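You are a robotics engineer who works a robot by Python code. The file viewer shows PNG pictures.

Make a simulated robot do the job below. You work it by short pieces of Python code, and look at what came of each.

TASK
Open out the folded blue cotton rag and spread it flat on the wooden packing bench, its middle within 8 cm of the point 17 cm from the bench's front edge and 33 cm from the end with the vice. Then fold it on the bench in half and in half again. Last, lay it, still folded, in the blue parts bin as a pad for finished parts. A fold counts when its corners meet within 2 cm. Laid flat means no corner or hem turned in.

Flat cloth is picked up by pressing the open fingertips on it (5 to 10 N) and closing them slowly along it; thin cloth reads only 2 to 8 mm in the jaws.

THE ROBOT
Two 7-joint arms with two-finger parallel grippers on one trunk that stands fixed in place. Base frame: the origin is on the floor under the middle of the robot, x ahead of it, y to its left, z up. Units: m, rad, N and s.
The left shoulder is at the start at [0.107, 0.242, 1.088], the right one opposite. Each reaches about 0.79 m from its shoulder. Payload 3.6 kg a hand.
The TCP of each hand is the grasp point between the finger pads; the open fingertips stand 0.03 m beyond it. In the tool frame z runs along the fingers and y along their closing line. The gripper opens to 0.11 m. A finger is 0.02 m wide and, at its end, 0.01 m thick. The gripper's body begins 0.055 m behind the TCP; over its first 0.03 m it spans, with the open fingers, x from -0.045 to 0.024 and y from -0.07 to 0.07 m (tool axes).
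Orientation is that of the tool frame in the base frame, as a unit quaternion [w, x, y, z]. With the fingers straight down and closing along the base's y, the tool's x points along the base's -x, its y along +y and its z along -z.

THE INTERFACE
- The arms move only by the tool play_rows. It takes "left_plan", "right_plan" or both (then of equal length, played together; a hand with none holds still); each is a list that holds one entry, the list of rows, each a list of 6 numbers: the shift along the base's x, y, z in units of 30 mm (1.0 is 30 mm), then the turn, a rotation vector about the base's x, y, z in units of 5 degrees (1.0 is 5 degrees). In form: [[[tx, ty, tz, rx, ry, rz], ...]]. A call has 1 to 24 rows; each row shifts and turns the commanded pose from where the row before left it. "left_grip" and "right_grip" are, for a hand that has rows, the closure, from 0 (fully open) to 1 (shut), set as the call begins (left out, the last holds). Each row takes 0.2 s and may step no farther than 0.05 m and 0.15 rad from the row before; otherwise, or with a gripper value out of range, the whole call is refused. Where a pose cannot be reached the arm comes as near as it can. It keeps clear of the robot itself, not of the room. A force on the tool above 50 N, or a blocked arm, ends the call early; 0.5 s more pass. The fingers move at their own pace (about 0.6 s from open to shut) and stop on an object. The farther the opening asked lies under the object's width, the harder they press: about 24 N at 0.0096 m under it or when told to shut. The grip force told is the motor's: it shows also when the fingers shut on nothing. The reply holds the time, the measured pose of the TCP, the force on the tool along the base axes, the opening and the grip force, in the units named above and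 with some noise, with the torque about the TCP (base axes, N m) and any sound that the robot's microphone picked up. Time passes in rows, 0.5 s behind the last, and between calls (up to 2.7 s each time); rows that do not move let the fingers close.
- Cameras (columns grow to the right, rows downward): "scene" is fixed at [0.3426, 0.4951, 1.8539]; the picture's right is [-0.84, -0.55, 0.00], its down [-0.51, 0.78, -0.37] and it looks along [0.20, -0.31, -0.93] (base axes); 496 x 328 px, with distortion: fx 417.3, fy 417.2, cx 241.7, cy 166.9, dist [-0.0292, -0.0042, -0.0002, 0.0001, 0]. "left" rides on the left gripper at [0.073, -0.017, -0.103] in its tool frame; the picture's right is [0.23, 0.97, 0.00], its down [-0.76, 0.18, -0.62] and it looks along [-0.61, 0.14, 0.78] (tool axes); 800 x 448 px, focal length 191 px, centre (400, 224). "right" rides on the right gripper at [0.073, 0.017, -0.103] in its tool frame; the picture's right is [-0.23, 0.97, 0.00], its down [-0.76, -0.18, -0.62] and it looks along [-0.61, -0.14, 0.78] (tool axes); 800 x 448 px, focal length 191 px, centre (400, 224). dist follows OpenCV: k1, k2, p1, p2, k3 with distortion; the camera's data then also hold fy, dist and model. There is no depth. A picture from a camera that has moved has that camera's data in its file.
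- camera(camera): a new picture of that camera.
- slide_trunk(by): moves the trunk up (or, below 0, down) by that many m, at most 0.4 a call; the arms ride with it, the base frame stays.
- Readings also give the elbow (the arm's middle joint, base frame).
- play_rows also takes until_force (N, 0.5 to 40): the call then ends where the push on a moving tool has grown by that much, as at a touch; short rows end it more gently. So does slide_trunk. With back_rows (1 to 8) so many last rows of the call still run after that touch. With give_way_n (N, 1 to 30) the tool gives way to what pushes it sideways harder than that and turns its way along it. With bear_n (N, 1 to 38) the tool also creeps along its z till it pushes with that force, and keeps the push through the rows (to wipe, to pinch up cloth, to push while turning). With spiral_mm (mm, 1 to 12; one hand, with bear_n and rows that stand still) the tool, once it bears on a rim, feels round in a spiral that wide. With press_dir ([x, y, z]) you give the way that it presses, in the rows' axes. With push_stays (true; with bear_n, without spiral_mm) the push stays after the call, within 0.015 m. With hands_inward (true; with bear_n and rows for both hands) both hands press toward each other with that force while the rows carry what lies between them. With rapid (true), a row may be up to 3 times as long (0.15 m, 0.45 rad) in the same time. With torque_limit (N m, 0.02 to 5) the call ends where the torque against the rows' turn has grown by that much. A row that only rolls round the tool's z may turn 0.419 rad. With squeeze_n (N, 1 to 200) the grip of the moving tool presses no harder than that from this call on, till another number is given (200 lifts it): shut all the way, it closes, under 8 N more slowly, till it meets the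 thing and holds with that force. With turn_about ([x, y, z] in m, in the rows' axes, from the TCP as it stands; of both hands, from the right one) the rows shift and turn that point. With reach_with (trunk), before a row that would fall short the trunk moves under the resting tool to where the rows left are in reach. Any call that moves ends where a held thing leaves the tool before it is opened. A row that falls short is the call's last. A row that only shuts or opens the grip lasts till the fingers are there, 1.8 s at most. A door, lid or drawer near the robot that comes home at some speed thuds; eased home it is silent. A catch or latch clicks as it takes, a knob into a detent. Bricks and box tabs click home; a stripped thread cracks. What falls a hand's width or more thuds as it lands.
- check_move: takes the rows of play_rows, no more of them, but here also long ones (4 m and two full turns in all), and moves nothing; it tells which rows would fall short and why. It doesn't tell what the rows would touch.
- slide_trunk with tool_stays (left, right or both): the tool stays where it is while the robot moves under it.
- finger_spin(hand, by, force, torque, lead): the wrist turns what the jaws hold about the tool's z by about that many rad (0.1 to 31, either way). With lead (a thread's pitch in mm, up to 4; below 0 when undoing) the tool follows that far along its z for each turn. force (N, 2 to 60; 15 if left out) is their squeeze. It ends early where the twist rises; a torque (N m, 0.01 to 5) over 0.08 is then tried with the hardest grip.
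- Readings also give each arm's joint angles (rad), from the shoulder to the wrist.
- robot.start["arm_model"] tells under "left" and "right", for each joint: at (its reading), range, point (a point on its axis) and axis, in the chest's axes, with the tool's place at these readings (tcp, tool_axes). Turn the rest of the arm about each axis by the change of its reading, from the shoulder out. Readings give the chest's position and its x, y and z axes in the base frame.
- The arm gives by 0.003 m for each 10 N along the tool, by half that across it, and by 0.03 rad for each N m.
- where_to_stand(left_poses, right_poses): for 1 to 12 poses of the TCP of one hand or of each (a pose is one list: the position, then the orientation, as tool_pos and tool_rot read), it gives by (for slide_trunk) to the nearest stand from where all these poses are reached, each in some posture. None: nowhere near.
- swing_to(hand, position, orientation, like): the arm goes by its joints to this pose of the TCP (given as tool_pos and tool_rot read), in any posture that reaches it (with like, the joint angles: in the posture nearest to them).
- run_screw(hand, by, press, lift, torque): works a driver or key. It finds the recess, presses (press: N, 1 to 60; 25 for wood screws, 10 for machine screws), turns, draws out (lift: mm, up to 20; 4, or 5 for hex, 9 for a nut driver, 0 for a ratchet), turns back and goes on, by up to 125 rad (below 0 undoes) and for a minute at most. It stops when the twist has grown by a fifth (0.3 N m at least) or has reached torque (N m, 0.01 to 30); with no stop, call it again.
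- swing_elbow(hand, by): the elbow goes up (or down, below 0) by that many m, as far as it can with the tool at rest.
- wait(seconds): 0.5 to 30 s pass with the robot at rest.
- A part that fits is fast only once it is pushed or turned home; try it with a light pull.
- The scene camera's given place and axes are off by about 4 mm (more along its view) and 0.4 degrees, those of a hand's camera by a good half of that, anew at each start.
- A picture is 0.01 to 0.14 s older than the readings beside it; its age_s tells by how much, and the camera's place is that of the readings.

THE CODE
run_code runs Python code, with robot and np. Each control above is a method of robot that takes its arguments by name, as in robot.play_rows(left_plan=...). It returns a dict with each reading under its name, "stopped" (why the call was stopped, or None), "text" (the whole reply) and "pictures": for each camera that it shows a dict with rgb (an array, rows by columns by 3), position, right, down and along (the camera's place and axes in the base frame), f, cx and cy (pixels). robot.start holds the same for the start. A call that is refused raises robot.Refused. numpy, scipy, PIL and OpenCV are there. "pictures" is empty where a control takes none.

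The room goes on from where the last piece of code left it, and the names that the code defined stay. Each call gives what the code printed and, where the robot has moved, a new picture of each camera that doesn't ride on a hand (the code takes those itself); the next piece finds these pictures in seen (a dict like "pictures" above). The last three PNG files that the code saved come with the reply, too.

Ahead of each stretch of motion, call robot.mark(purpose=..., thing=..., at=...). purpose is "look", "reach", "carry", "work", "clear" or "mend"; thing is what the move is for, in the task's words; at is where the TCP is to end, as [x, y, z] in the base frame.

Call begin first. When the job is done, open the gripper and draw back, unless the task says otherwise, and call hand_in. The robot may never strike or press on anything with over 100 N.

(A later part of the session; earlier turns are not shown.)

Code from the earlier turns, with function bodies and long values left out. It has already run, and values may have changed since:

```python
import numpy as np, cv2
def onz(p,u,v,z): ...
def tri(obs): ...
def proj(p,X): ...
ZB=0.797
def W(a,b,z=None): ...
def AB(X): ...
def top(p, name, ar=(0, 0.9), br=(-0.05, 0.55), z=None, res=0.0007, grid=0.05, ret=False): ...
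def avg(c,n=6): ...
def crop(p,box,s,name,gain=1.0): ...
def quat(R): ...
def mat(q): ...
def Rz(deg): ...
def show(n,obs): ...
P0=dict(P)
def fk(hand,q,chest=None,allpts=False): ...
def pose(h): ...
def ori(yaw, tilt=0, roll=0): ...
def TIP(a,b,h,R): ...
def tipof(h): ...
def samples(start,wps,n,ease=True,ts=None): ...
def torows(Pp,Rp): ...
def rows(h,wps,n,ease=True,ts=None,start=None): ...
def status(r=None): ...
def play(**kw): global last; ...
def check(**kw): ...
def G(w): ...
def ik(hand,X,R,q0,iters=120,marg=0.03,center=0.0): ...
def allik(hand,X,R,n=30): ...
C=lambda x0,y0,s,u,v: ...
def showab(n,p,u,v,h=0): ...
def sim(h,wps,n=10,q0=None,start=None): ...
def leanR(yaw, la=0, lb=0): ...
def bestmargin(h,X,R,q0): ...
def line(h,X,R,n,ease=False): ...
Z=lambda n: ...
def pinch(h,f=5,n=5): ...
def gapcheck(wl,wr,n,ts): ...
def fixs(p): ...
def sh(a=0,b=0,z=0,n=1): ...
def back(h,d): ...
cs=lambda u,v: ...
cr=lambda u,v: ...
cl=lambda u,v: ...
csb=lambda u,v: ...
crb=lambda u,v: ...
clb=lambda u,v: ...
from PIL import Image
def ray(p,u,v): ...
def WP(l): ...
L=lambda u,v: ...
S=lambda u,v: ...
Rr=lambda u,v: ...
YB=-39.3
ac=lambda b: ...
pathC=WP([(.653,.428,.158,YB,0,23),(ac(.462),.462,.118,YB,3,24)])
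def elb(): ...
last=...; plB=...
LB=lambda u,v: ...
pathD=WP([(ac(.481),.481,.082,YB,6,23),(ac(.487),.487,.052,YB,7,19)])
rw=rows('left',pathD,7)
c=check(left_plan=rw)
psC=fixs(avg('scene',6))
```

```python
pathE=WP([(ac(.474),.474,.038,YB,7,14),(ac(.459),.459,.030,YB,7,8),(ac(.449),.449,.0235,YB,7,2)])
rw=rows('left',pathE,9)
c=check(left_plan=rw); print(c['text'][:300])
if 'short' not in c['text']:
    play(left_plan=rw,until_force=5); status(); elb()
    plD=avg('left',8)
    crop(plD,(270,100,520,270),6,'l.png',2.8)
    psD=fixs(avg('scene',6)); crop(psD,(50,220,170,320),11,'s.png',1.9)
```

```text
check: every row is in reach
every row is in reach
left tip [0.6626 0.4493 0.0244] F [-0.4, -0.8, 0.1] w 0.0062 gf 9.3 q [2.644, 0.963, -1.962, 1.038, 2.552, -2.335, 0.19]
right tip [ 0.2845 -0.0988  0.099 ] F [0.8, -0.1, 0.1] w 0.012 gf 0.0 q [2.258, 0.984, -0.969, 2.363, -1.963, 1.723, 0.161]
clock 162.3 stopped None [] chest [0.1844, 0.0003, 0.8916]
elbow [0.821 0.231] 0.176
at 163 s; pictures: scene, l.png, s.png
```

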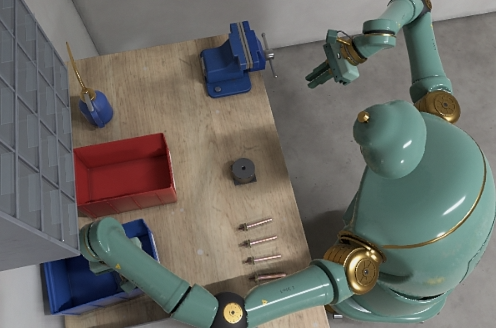

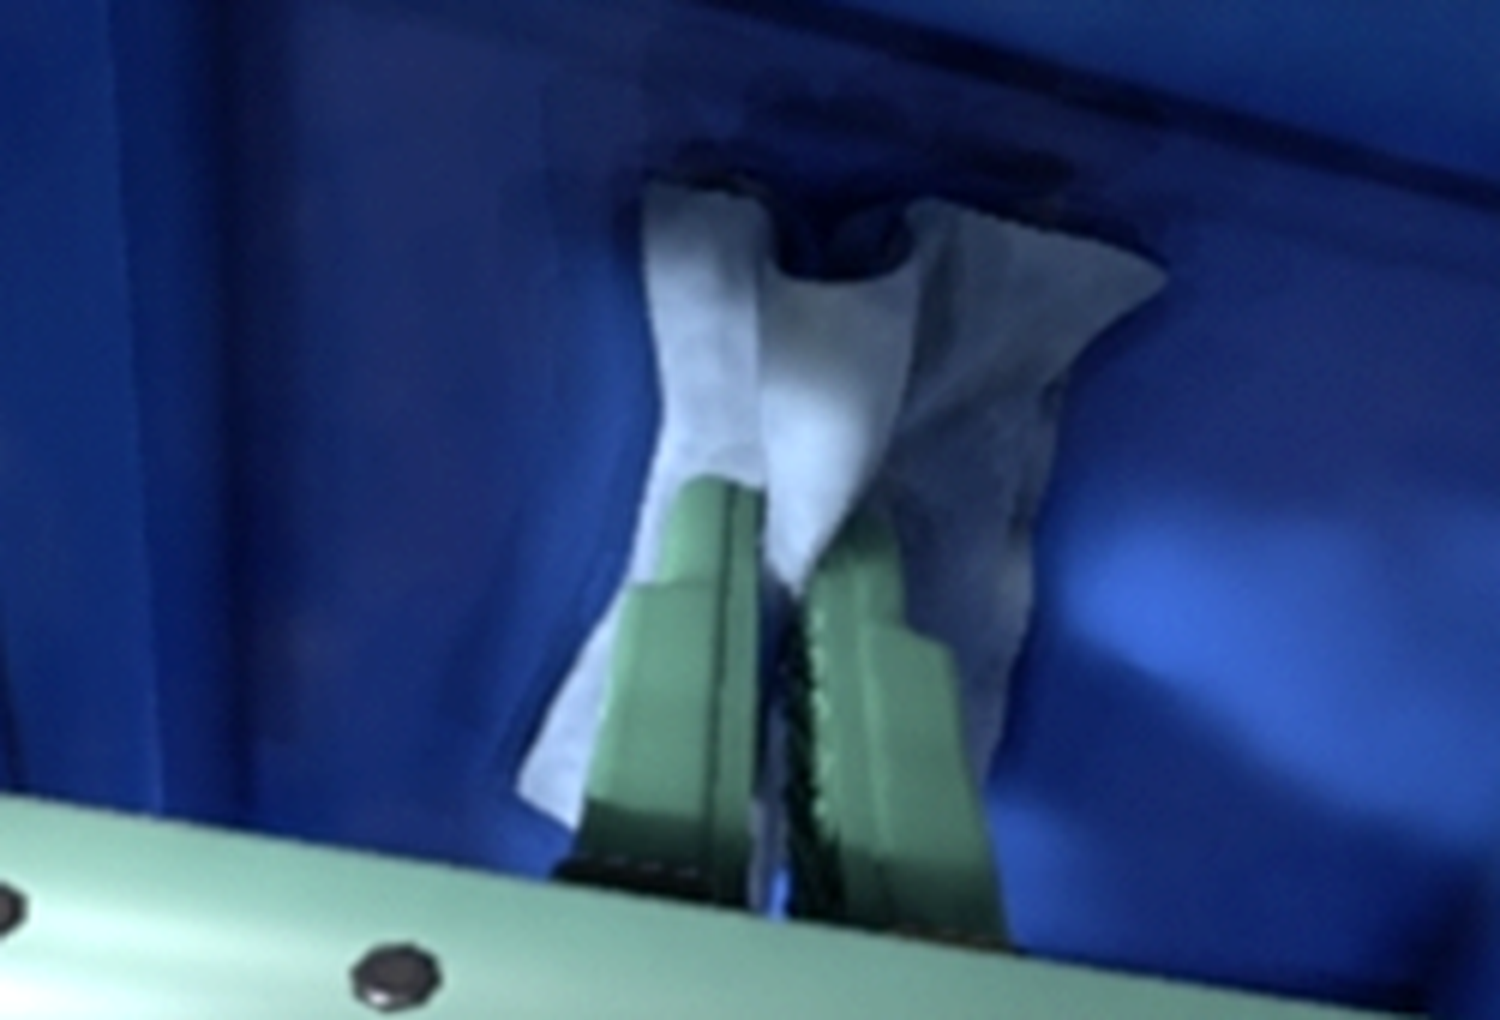

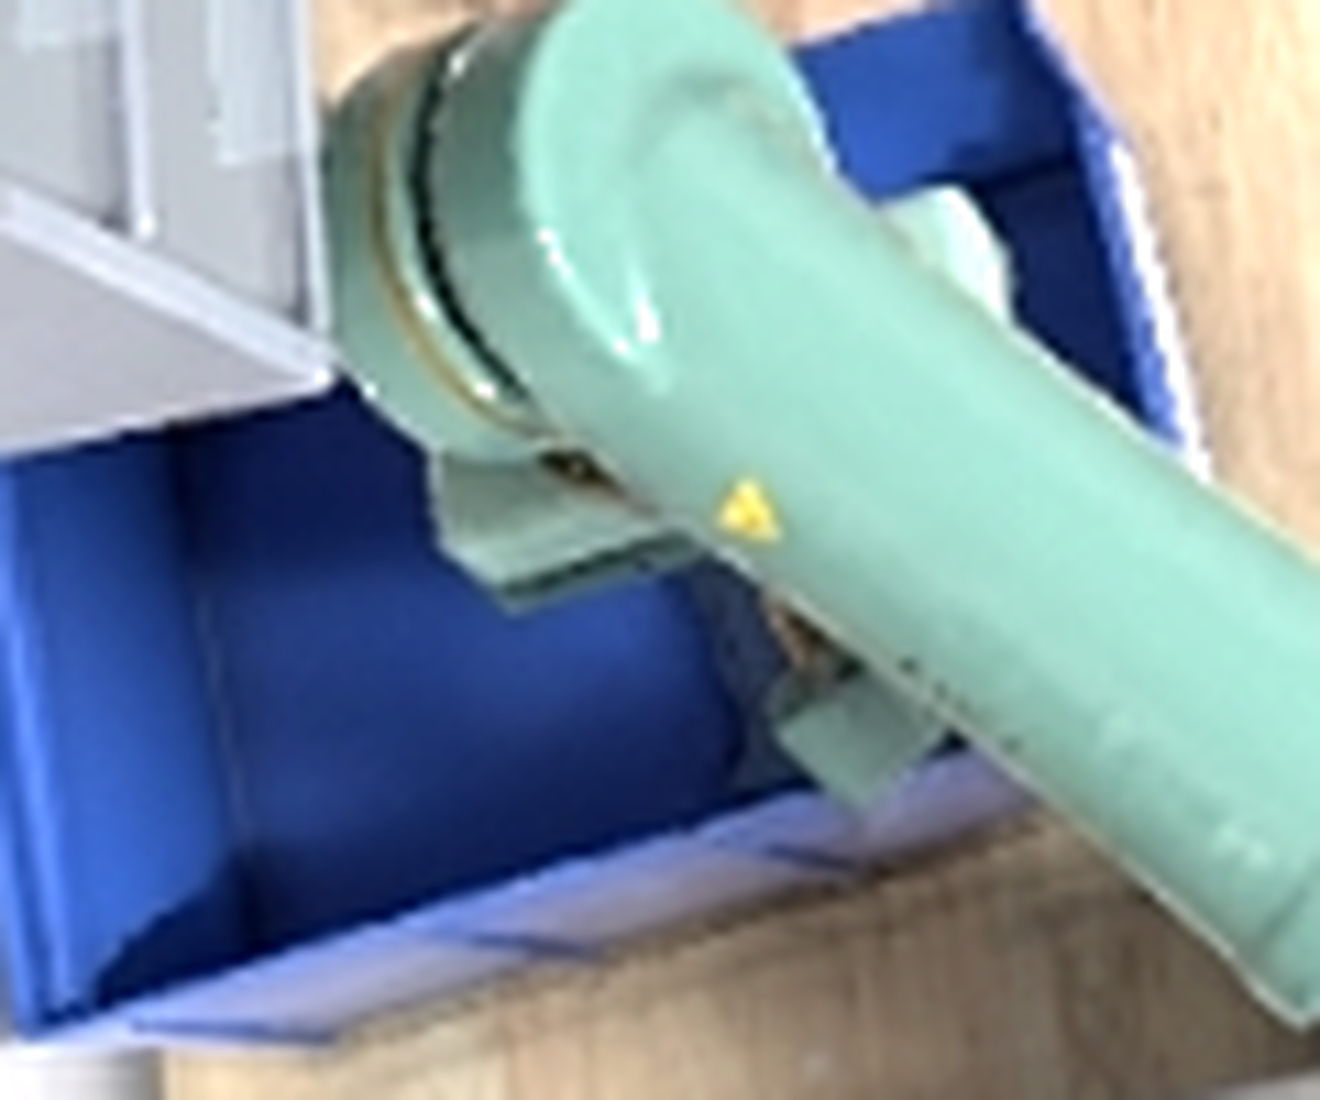

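```python
pathF=WP([(ac(.449),.449,.015,YB,6.5,0),(ac(.449),.449,.004,YB,6,-.6)])
rw=rows('left',pathF,6,ease=False)
play(left_plan=rw,until_force=2.5); status(); elb(); print(last['left_torque'])
plE=avg('left',8)
crop(plE,(270,100,520,270),6,'l.png',2.8)
Image.fromarray(np.clip(plE['rgb']*1.8,0,255).astype(np.uint8)).resize((1600,896),Image.BICUBIC).save('l2.png')
```

```text
left tip [0.6607 0.4493 0.0129] F [-0.1, -0.3, 0.9] w 0.0062 gf 9.1 q [2.609, 0.965, -1.95, 1.011, 2.564, -2.325, 0.162]
right tip [ 0.2845 -0.0989  0.0991] F [-0.5, -0.1, -0.4] w 0.012 gf 0.2 q [2.258, 0.984, -0.969, 2.363, -1.963, 1.723, 0.161]
clock 164.3 stopped stopped in row 6 (left hand): the force on the tool changed by as much as was asked; the commanded pose now lies on the row's line, as far along as the tool got [] chest [0.1843, 0.0002, 0.8916]
elbow [0.82  0.233] 0.171
[0.0, -0.04, 0.01]
at 164 s; pictures: scene, l.png, l2.png
```

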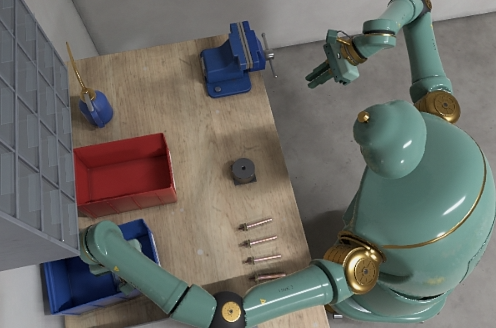

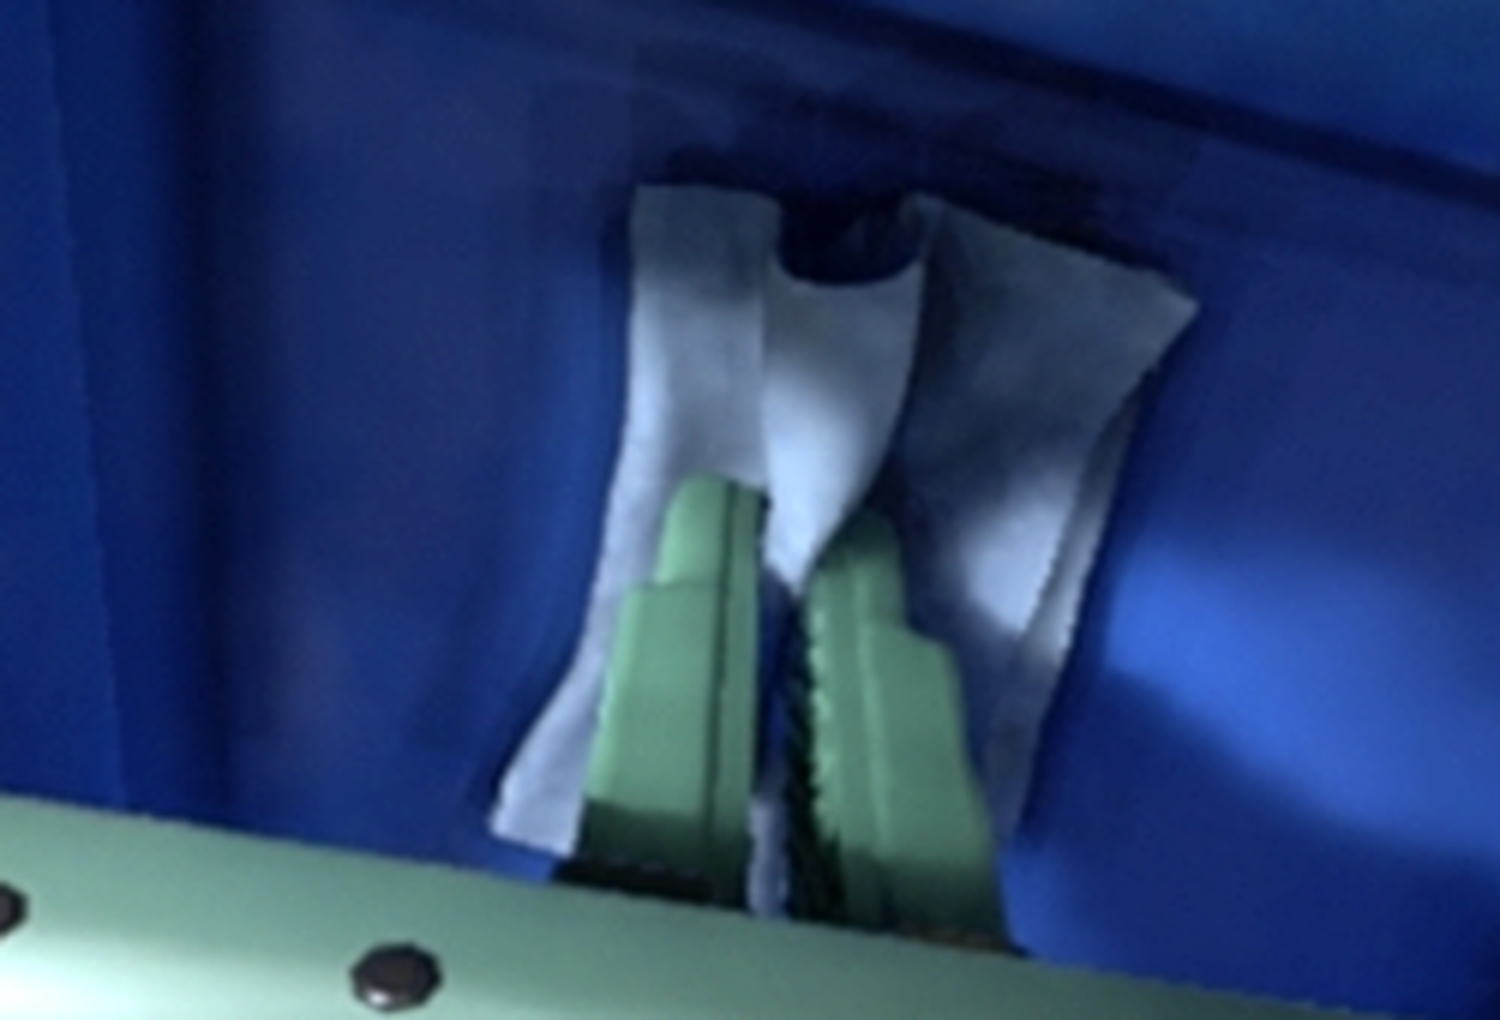

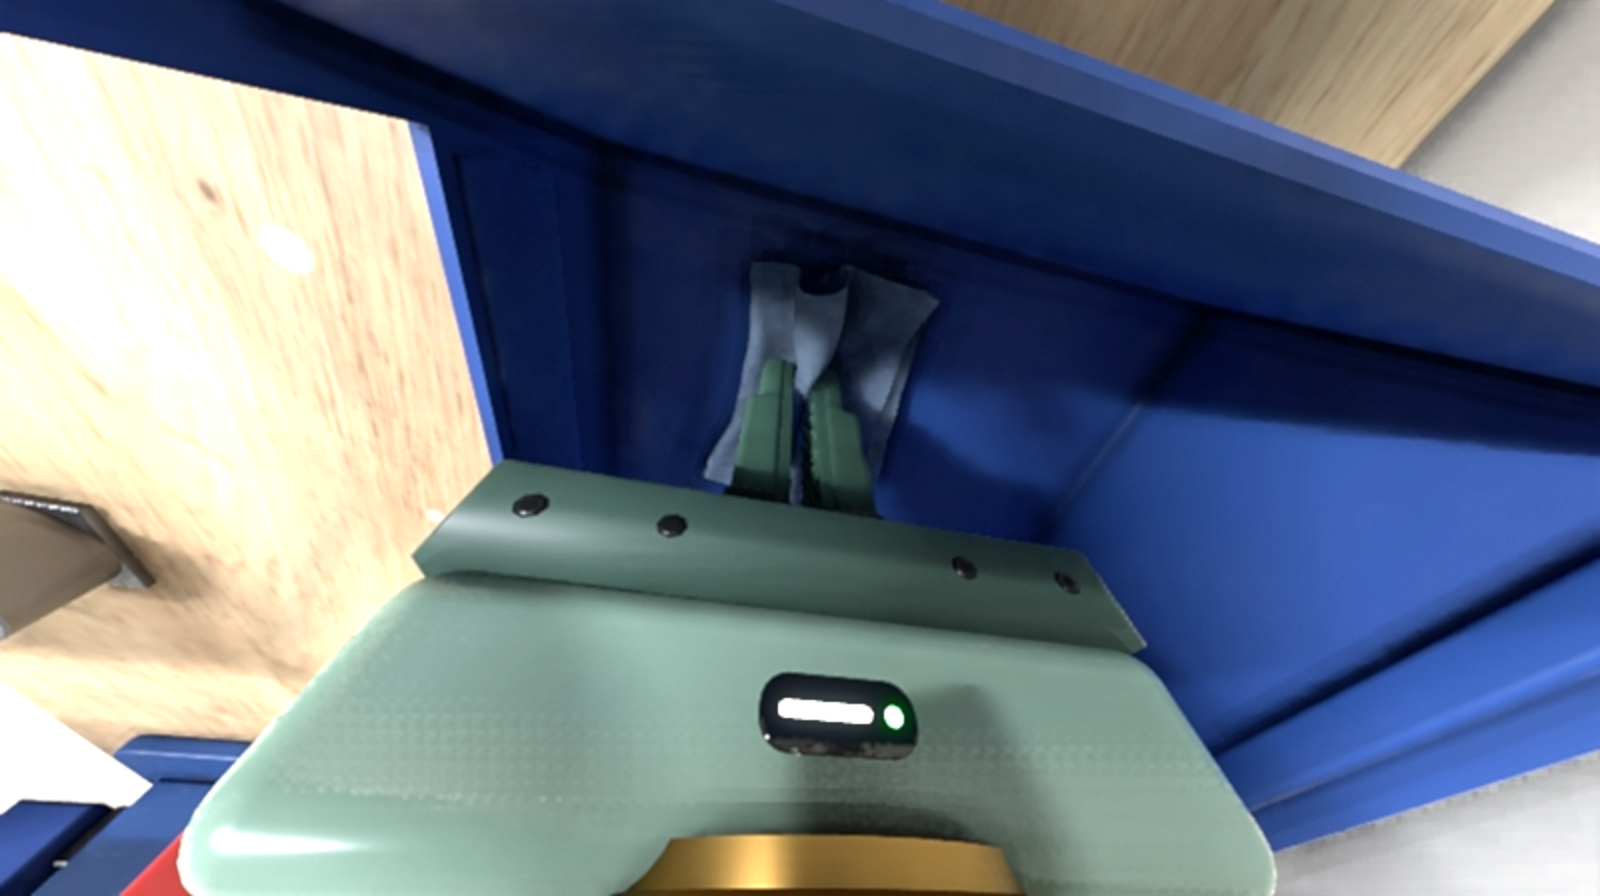

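```python
robot.mark(purpose='work',thing='blue cotton rag, smoothed flat in the blue parts bin',at=[float(x) for x in last['left_tool_pos']])
play(left_plan=Z(3),bear_n=8,push_stays=True); status(); print(last['left_torque'])
tq=np.array(last['left_torque']); F=np.array(last['left_ft_force'])
if np.linalg.norm(tq[:2])<0.25 and last['stopped'] is None:
    play(left_plan=Z(4),left_grip=G(.052),bear_n=8,squeeze_n=200,push_stays=True); status(); print(last['left_torque'])
plF=avg('left',8)
crop(plF,(270,100,520,270),6,'l.png',2.8)
```

```text
left tip [0.6627 0.4493 0.0119] F [1.6, 0.8, 9.2] w 0.0062 gf 9.3 q [2.608, 0.974, -1.946, 1.025, 2.553, -2.314, 0.162]
right tip [ 0.2845 -0.0993  0.099 ] F [0.1, 0.7, -0.4] w 0.012 gf 0.1 q [2.257, 0.984, -0.969, 2.363, -1.965, 1.721, 0.161]
clock 165.3 stopped None [] chest [0.1839, -0.0001, 0.8918]
[0.03, -0.1, -0.01]
left tip [0.6627 0.4492 0.0117] F [1.5, 1.1, 7.6] w 0.0515 gf 0.1 q [2.606, 0.974, -1.944, 1.023, 2.557, -2.314, 0.166]
right tip [ 0.2845 -0.0994  0.0993] F [-0.8, -0.5, -0.3] w 0.012 gf 0.0 q [2.258, 0.984, -0.969, 2.363, -1.963, 1.723, 0.161]
clock 166.8 stopped None [] chest [0.1839, -0.0001, 0.8918]
[-0.06, -0.03, 0.0]
at 167 s; pictures: scene, l.png
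```

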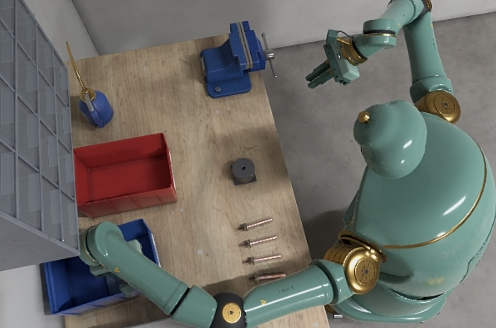

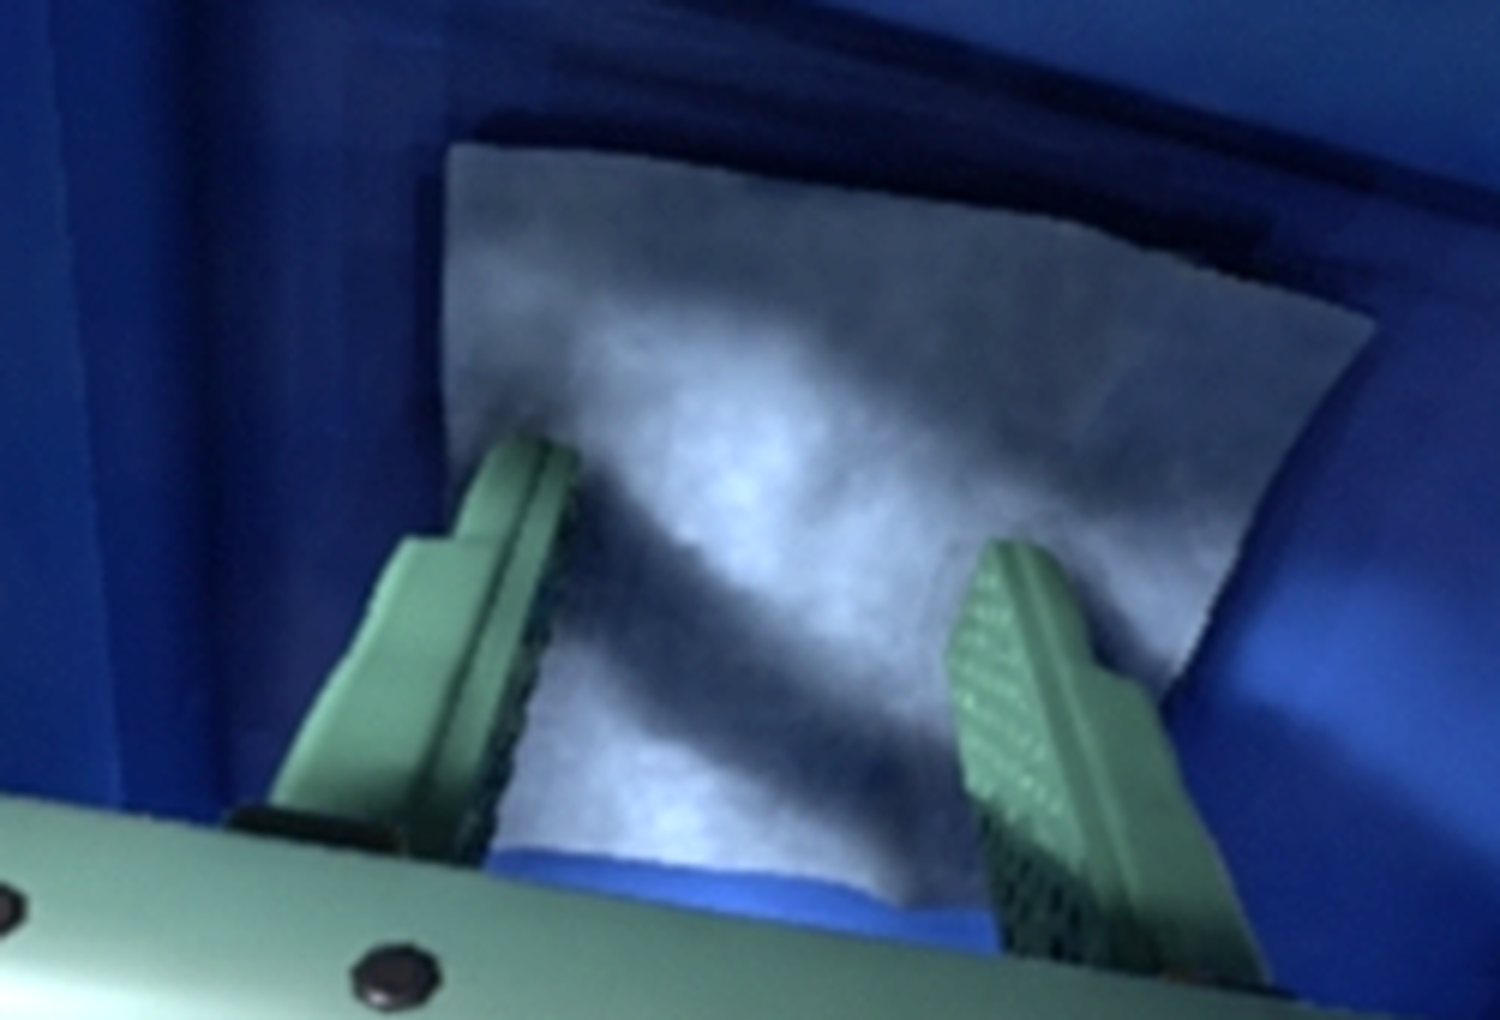

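```python
pathG=WP([(ac(.448)-.001,.448,.032,YB,6,0),(.660,.440,.060,YB,5,8),(.657,.428,.095,YB,2,14)])
robot.mark(purpose='clear',thing='blue cotton rag in the blue parts bin',at=[float(x) for x in pathG[-1][0]])
rw=rows('left',pathG,9)
c=check(left_plan=rw); print(c['text'][:300])
if 'short' not in c['text']:
    play(left_plan=rw); status(); elb()
    plG=avg('left',16)
    crop(plG,(310,110,500,230),8,'l.png',2.4)
    top(plG,'t.png',ar=(.57,.75),br=(.38,.56),z=ZB+.012,res=.0002,grid=.01)
```

```text
check: every row is in reach
every row is in reach
left tip [0.6578 0.4281 0.0914] F [0.8, 0.8, 0.5] w 0.0522 gf 0.1 q [2.798, 1.075, -1.855, 1.326, 2.463, -2.37, 0.374]
right tip [ 0.2845 -0.0987  0.0991] F [-0.2, 0.3, 0.2] w 0.012 gf 0.1 q [2.262, 0.984, -0.967, 2.363, -1.963, 1.724, 0.159]
clock 169.1 stopped None [] chest [0.185, 0.0007, 0.8904]
elbow [0.863 0.218] 0.19
at 169 s; pictures: scene, l.png, t.png
```

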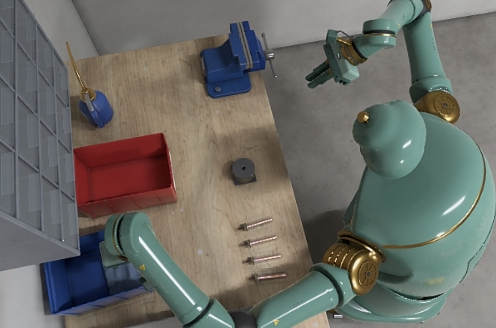

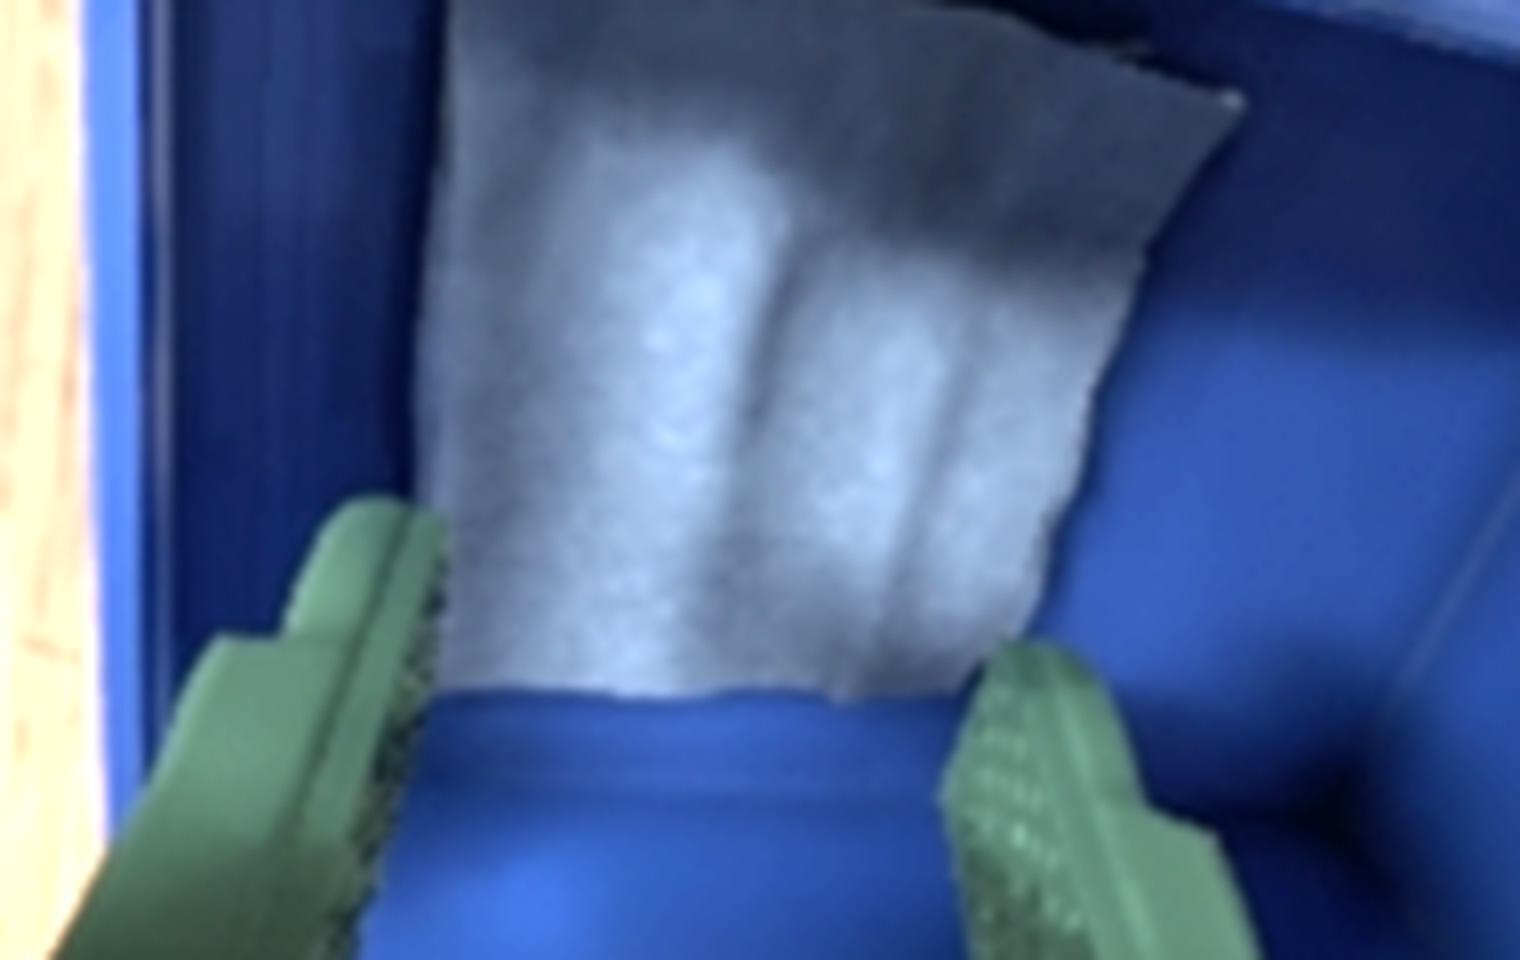

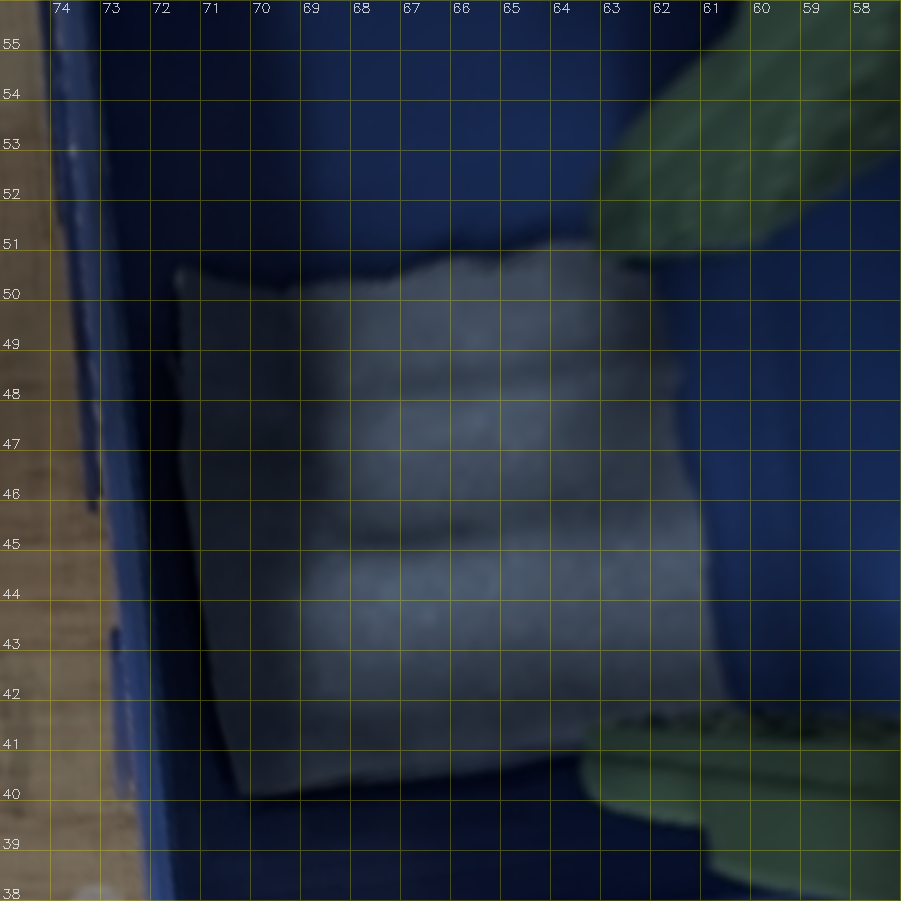

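```python
pathH=WP([(.652,.412,.140,YB,-2,17),(.625,.372,.165,YB,-8,18)])
robot.mark(purpose='clear',thing='blue parts bin',at=[float(x) for x in pathH[-1][0]])
rw=rows('left',pathH,8)
c=check(left_plan=rw); print(c['text'][:300])
if 'short' not in c['text']:
    play(left_plan=rw); status(); elb()
    plH=avg('left',20)
    u,v=proj(plH,W(.66,.46,ZB+.01))[:2] if False else (None,None)
    crop(plH,(360,60,520,180),9,'l.png',2.4)
    pp=dict(plH); pp['rgb']=np.clip(plH['rgb'].astype(float)*2.2,0,255).astype(np.uint8)
    top(pp,'t.png',ar=(.57,.75),br=(.38,.56),z=ZB+.012,res=.0002,grid=.01)
    psH=fixs(avg('scene',20)); crop(psH,(70,225,170,305),13,'s.png',2.0)
```

```text
check: every row is in reach
every row is in reach
left tip [0.6245 0.371  0.1659] F [0.0, 0.9, -0.2] w 0.0522 gf 0.0 q [2.906, 1.068, -1.723, 1.478, 2.609, -2.459, 0.632]
right tip [ 0.2845 -0.0987  0.099 ] F [-0.5, 0.5, -0.6] w 0.012 gf 0.0 q [2.264, 0.983, -0.967, 2.361, -1.962, 1.726, 0.159]
clock 171.1 stopped None [] chest [0.1847, 0.0001, 0.8917]
elbow [0.872 0.206] 0.206
at 171 s; pictures: scene, l.png, t.png, s.png
```

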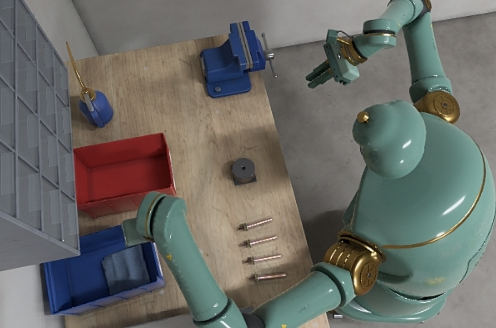

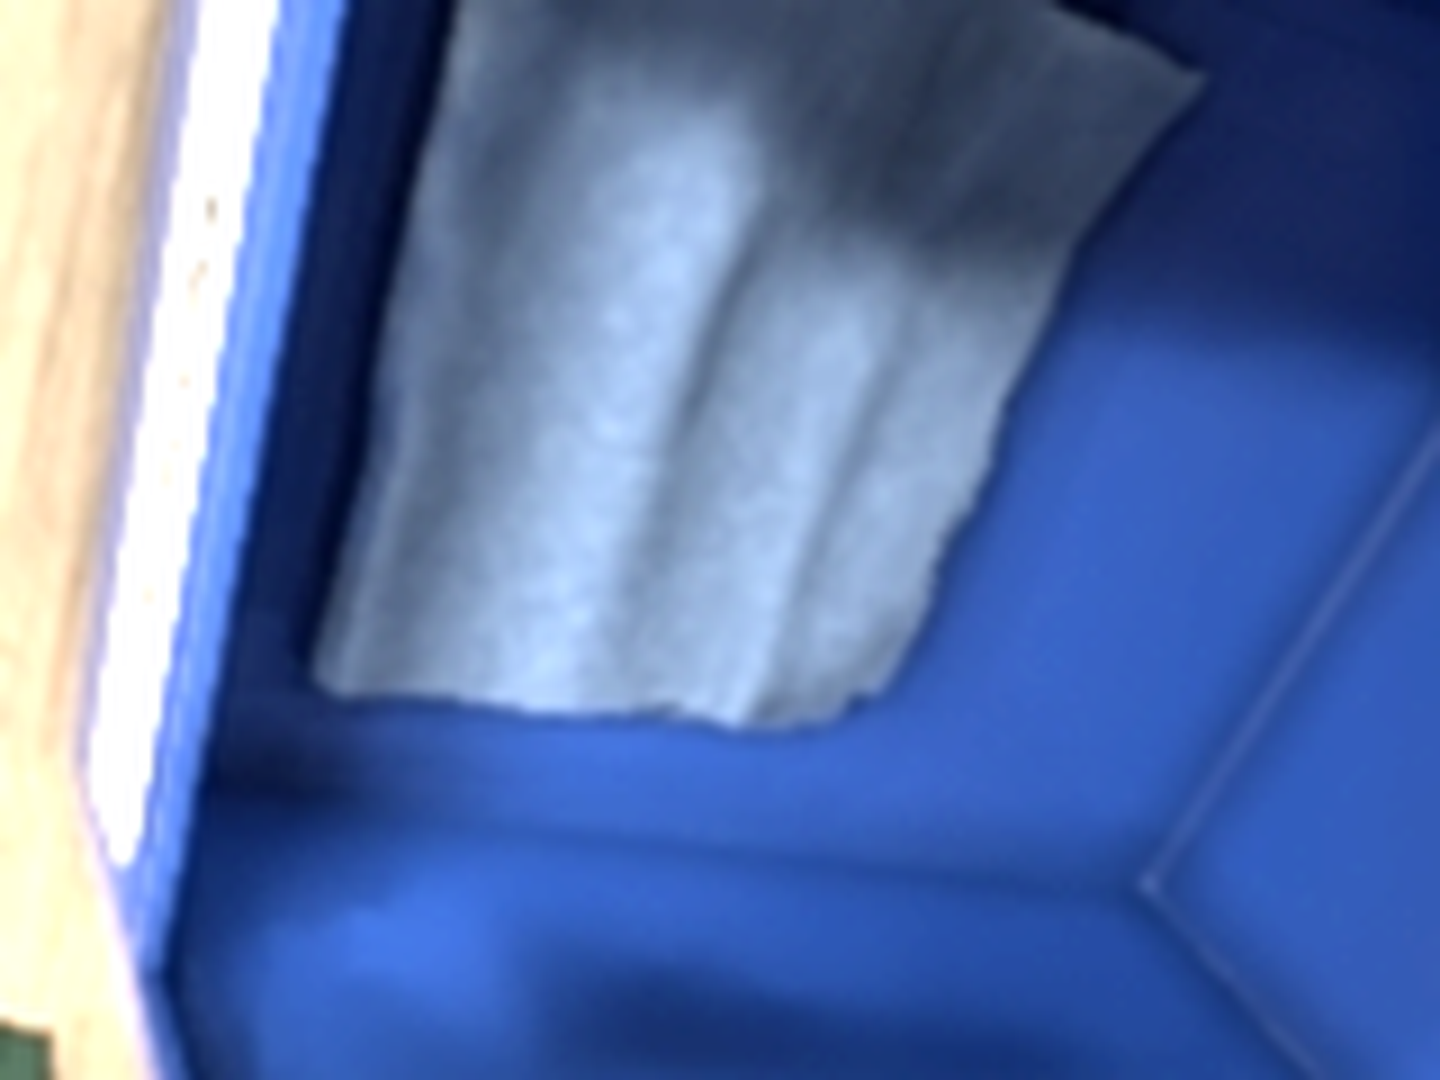

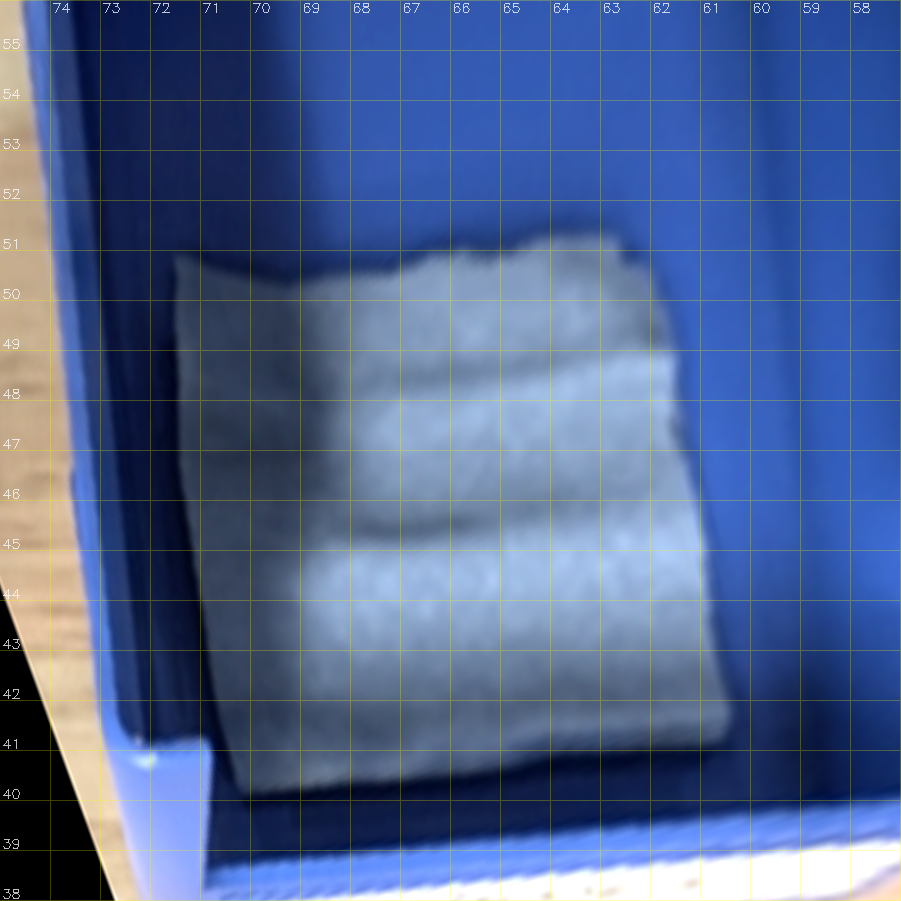

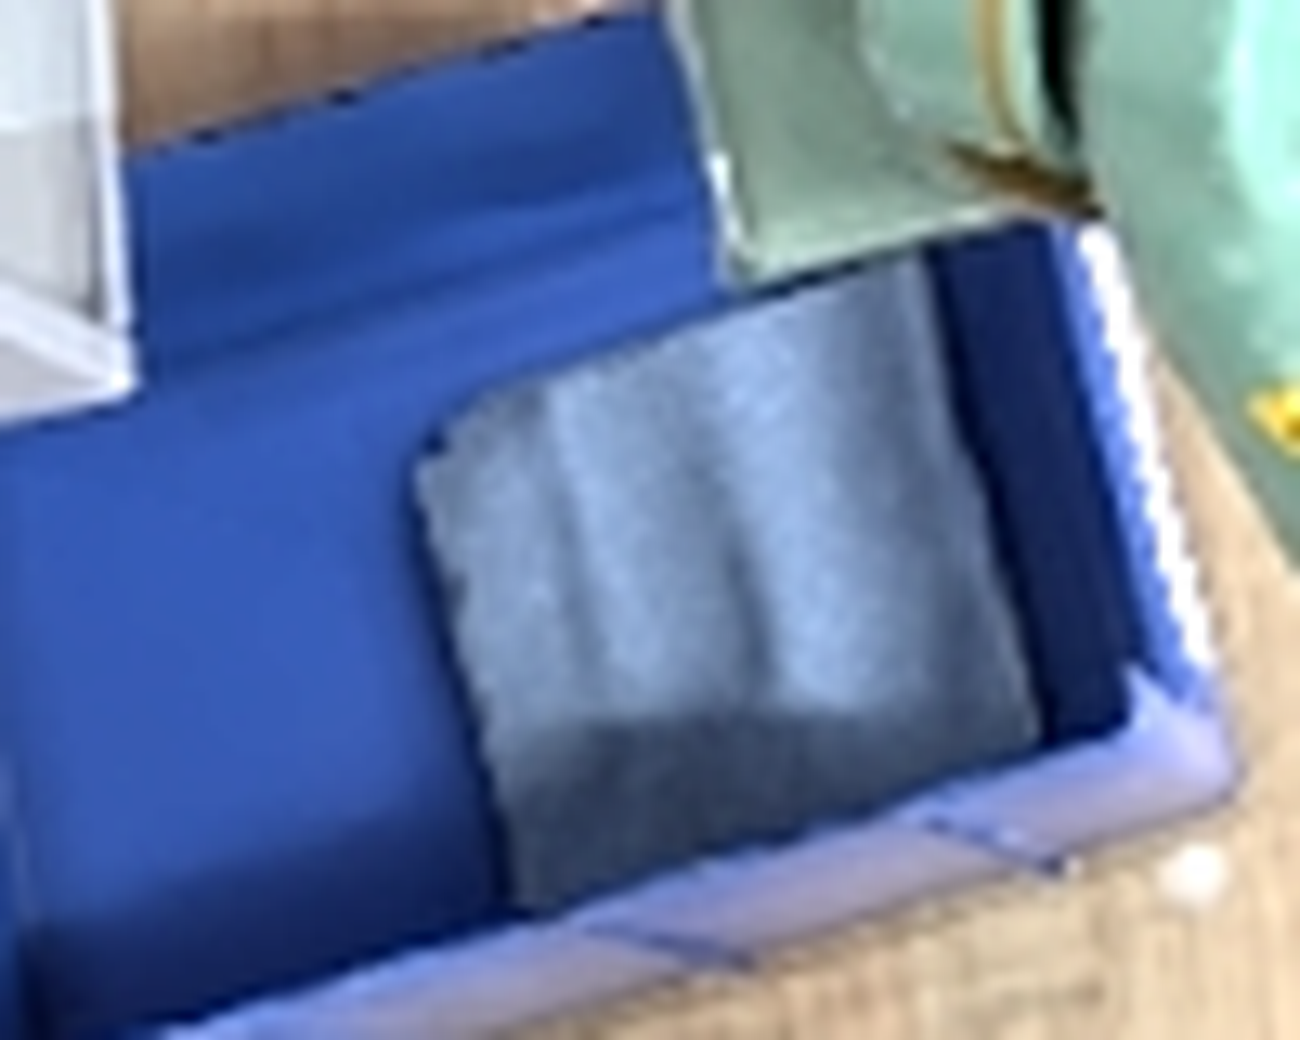

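```python
pathI=WP([(.525,.355,.170,-42,-2,15)])
robot.mark(purpose='clear',thing='blue parts bin',at=[float(x) for x in pathI[-1][0]])
rw=rows('left',pathI,7)
c=check(left_plan=rw); print(c['text'][:300])
if 'short' not in c['text']:
    play(left_plan=rw,right_plan=Z(7),left_grip=0.0,right_grip=0.0); status(); elb()
    plI=avg('left',24)
    print(AB(np.array(plI['position'])),plI['position'][2]-ZB)
    crop(plI,(410,10,530,110),11,'l.png',2.4)
    pp=dict(plI); pp['rgb']=np.clip(plI['rgb'].astype(float)*2.2,0,255).astype(np.uint8)
    top(pp,'t.png',ar=(.57,.73),br=(.38,.54),z=ZB+.010,res=.00016,grid=.01)
```

```text
check: every row is in reach
every row is in reach
left tip [0.5264 0.3551 0.169 ] F [0.1, 0.3, -0.4] w 0.1097 gf 0.1 q [2.784, 0.728, -1.721, 1.19, 2.67, -2.494, 0.665]
right tip [ 0.284  -0.0988  0.099 ] F [0.4, 0.3, -0.2] w 0.1097 gf 0.0 q [2.251, 0.984, -0.972, 2.363, -1.967, 1.719, 0.159]
clock 172.8 stopped None [] chest [0.1828, 0.0004, 0.8943]
elbow [0.77  0.209] 0.243
[0.60287924 0.30136891] 0.2899999999999999
at 173 s; pictures: scene, l.png, t.png
```

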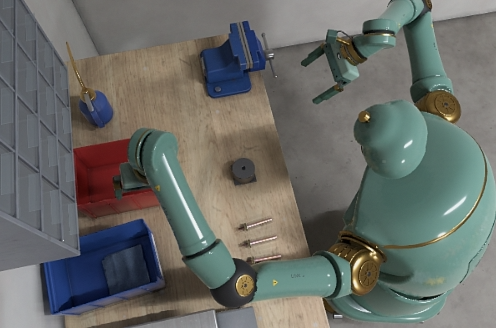

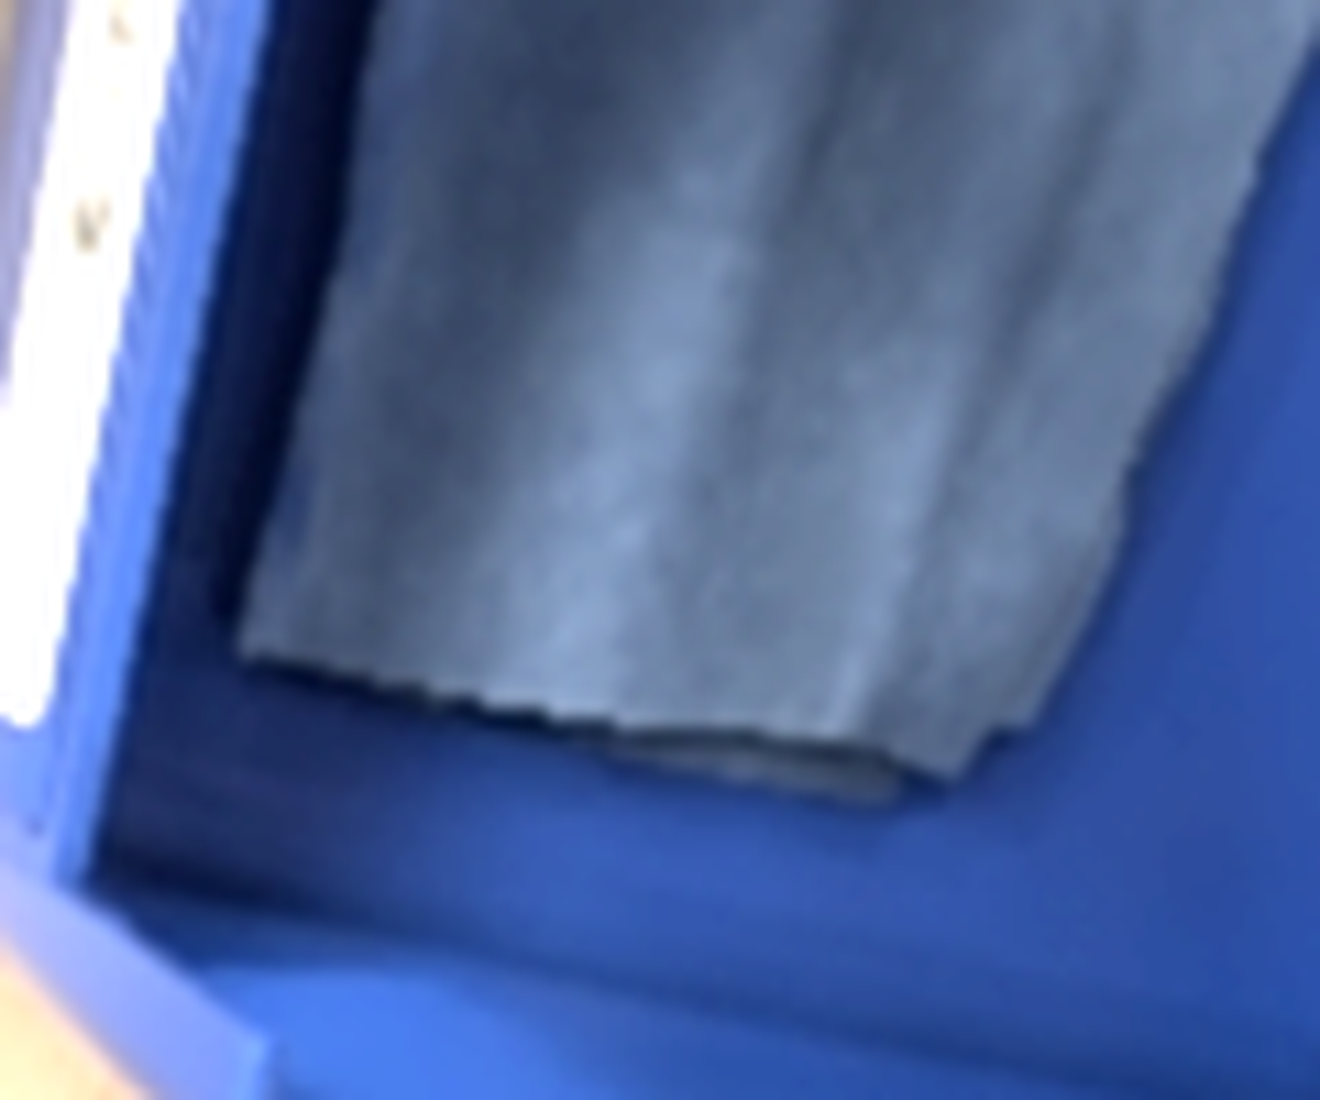

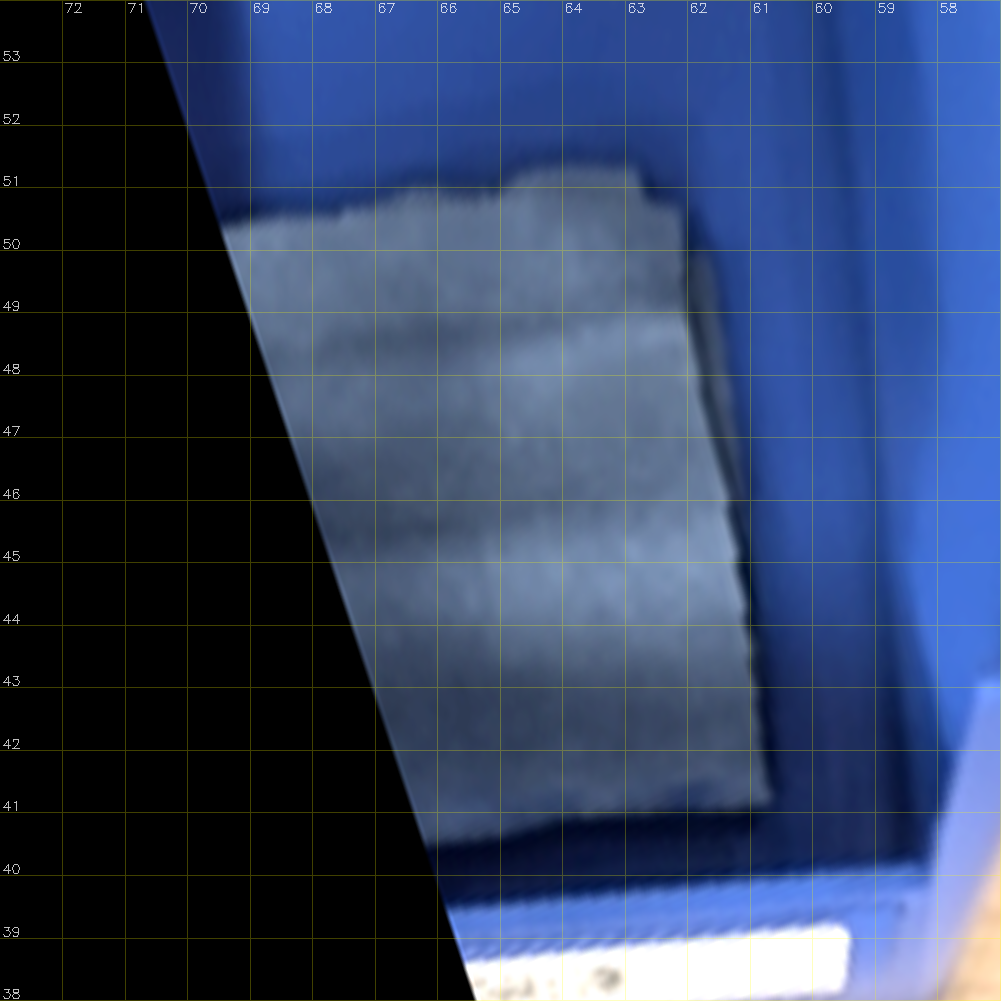

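```python
I_=lambda u,v:(plI,)+tuple(C(410,10,11,u,v))
H_=lambda u,v:(plH,)+tuple(C(360,60,9,u,v))
show('L3',[I_(1030,725),H_(880,695)])
show('L4',[I_(955,778),H_(838,718)])
show('ridge',[I_(850,732),H_(745,727)])
for h in (.008,.010): showab('bottom',*I_(897,800),h)
for h in (.010,.012,.014): showab('L3',*I_(1030,725),h)
pathJ=WP([(.46,.20,.19,-45,-10,12)])
robot.mark(purpose='clear',thing='packing bench and bins',at=[float(x) for x in pathJ[-1][0]])
rw=rows('left',pathJ,9)
c=check(left_plan=rw); print(c['text'][:300])
if 'short' not in c['text']:
    play(left_plan=rw); status(); elb()
psJ=avg('scene',16)
A=np.clip(P0['scene']['rgb'].astype(float),0,255); B=np.clip(psJ['rgb'].astype(float),0,255)
im=np.hstack([A[:,:340],B[:,:340]]).astype(np.uint8)
Image.fromarray(im).resize((680*2+340,int(328*2.5)),Image.BICUBIC).save('cmp.png')
D=np.clip(np.abs(A-B).sum(2)*2,0,255).astype(np.uint8)
Image.fromarray(D).resize((1488,984),Image.BICUBIC).save('d.png')
```

```text
L3 [0.712 0.542 0.813] ab [0.628 0.509] h 0.016 [0.0005, 0.0005]
L4 [0.715 0.535 0.809] ab [0.621 0.506] h 0.012 [0.0009, 0.0009]
ridge [0.698 0.517 0.822] ab [0.62  0.481] h 0.025 [0.0008, 0.0008]
bottom [0.6174 0.5016]
bottom [0.6173 0.5002]
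L3 [0.6284 0.513 ]
L3 [0.6282 0.5115]
L3 [0.6281 0.51  ]
check: every row is in reach
every row is in reach
left tip [0.4587 0.2002 0.1883] F [0.3, 0.8, -0.4] w 0.1097 gf 0.0 q [2.878, 0.63, -1.632, 1.515, 2.813, -2.339, 0.995]
right tip [ 0.2844 -0.0987  0.0992] F [0.7, 0.3, 0.1] w 0.1097 gf 0.0 q [2.262, 0.983, -0.969, 2.36, -1.962, 1.726, 0.159]
clock 175.0 stopped None [] chest [0.1838, -0.0003, 0.8913]
elbow [0.751 0.184] 0.269
at 175 s; pictures: scene, cmp.png, d.png
```

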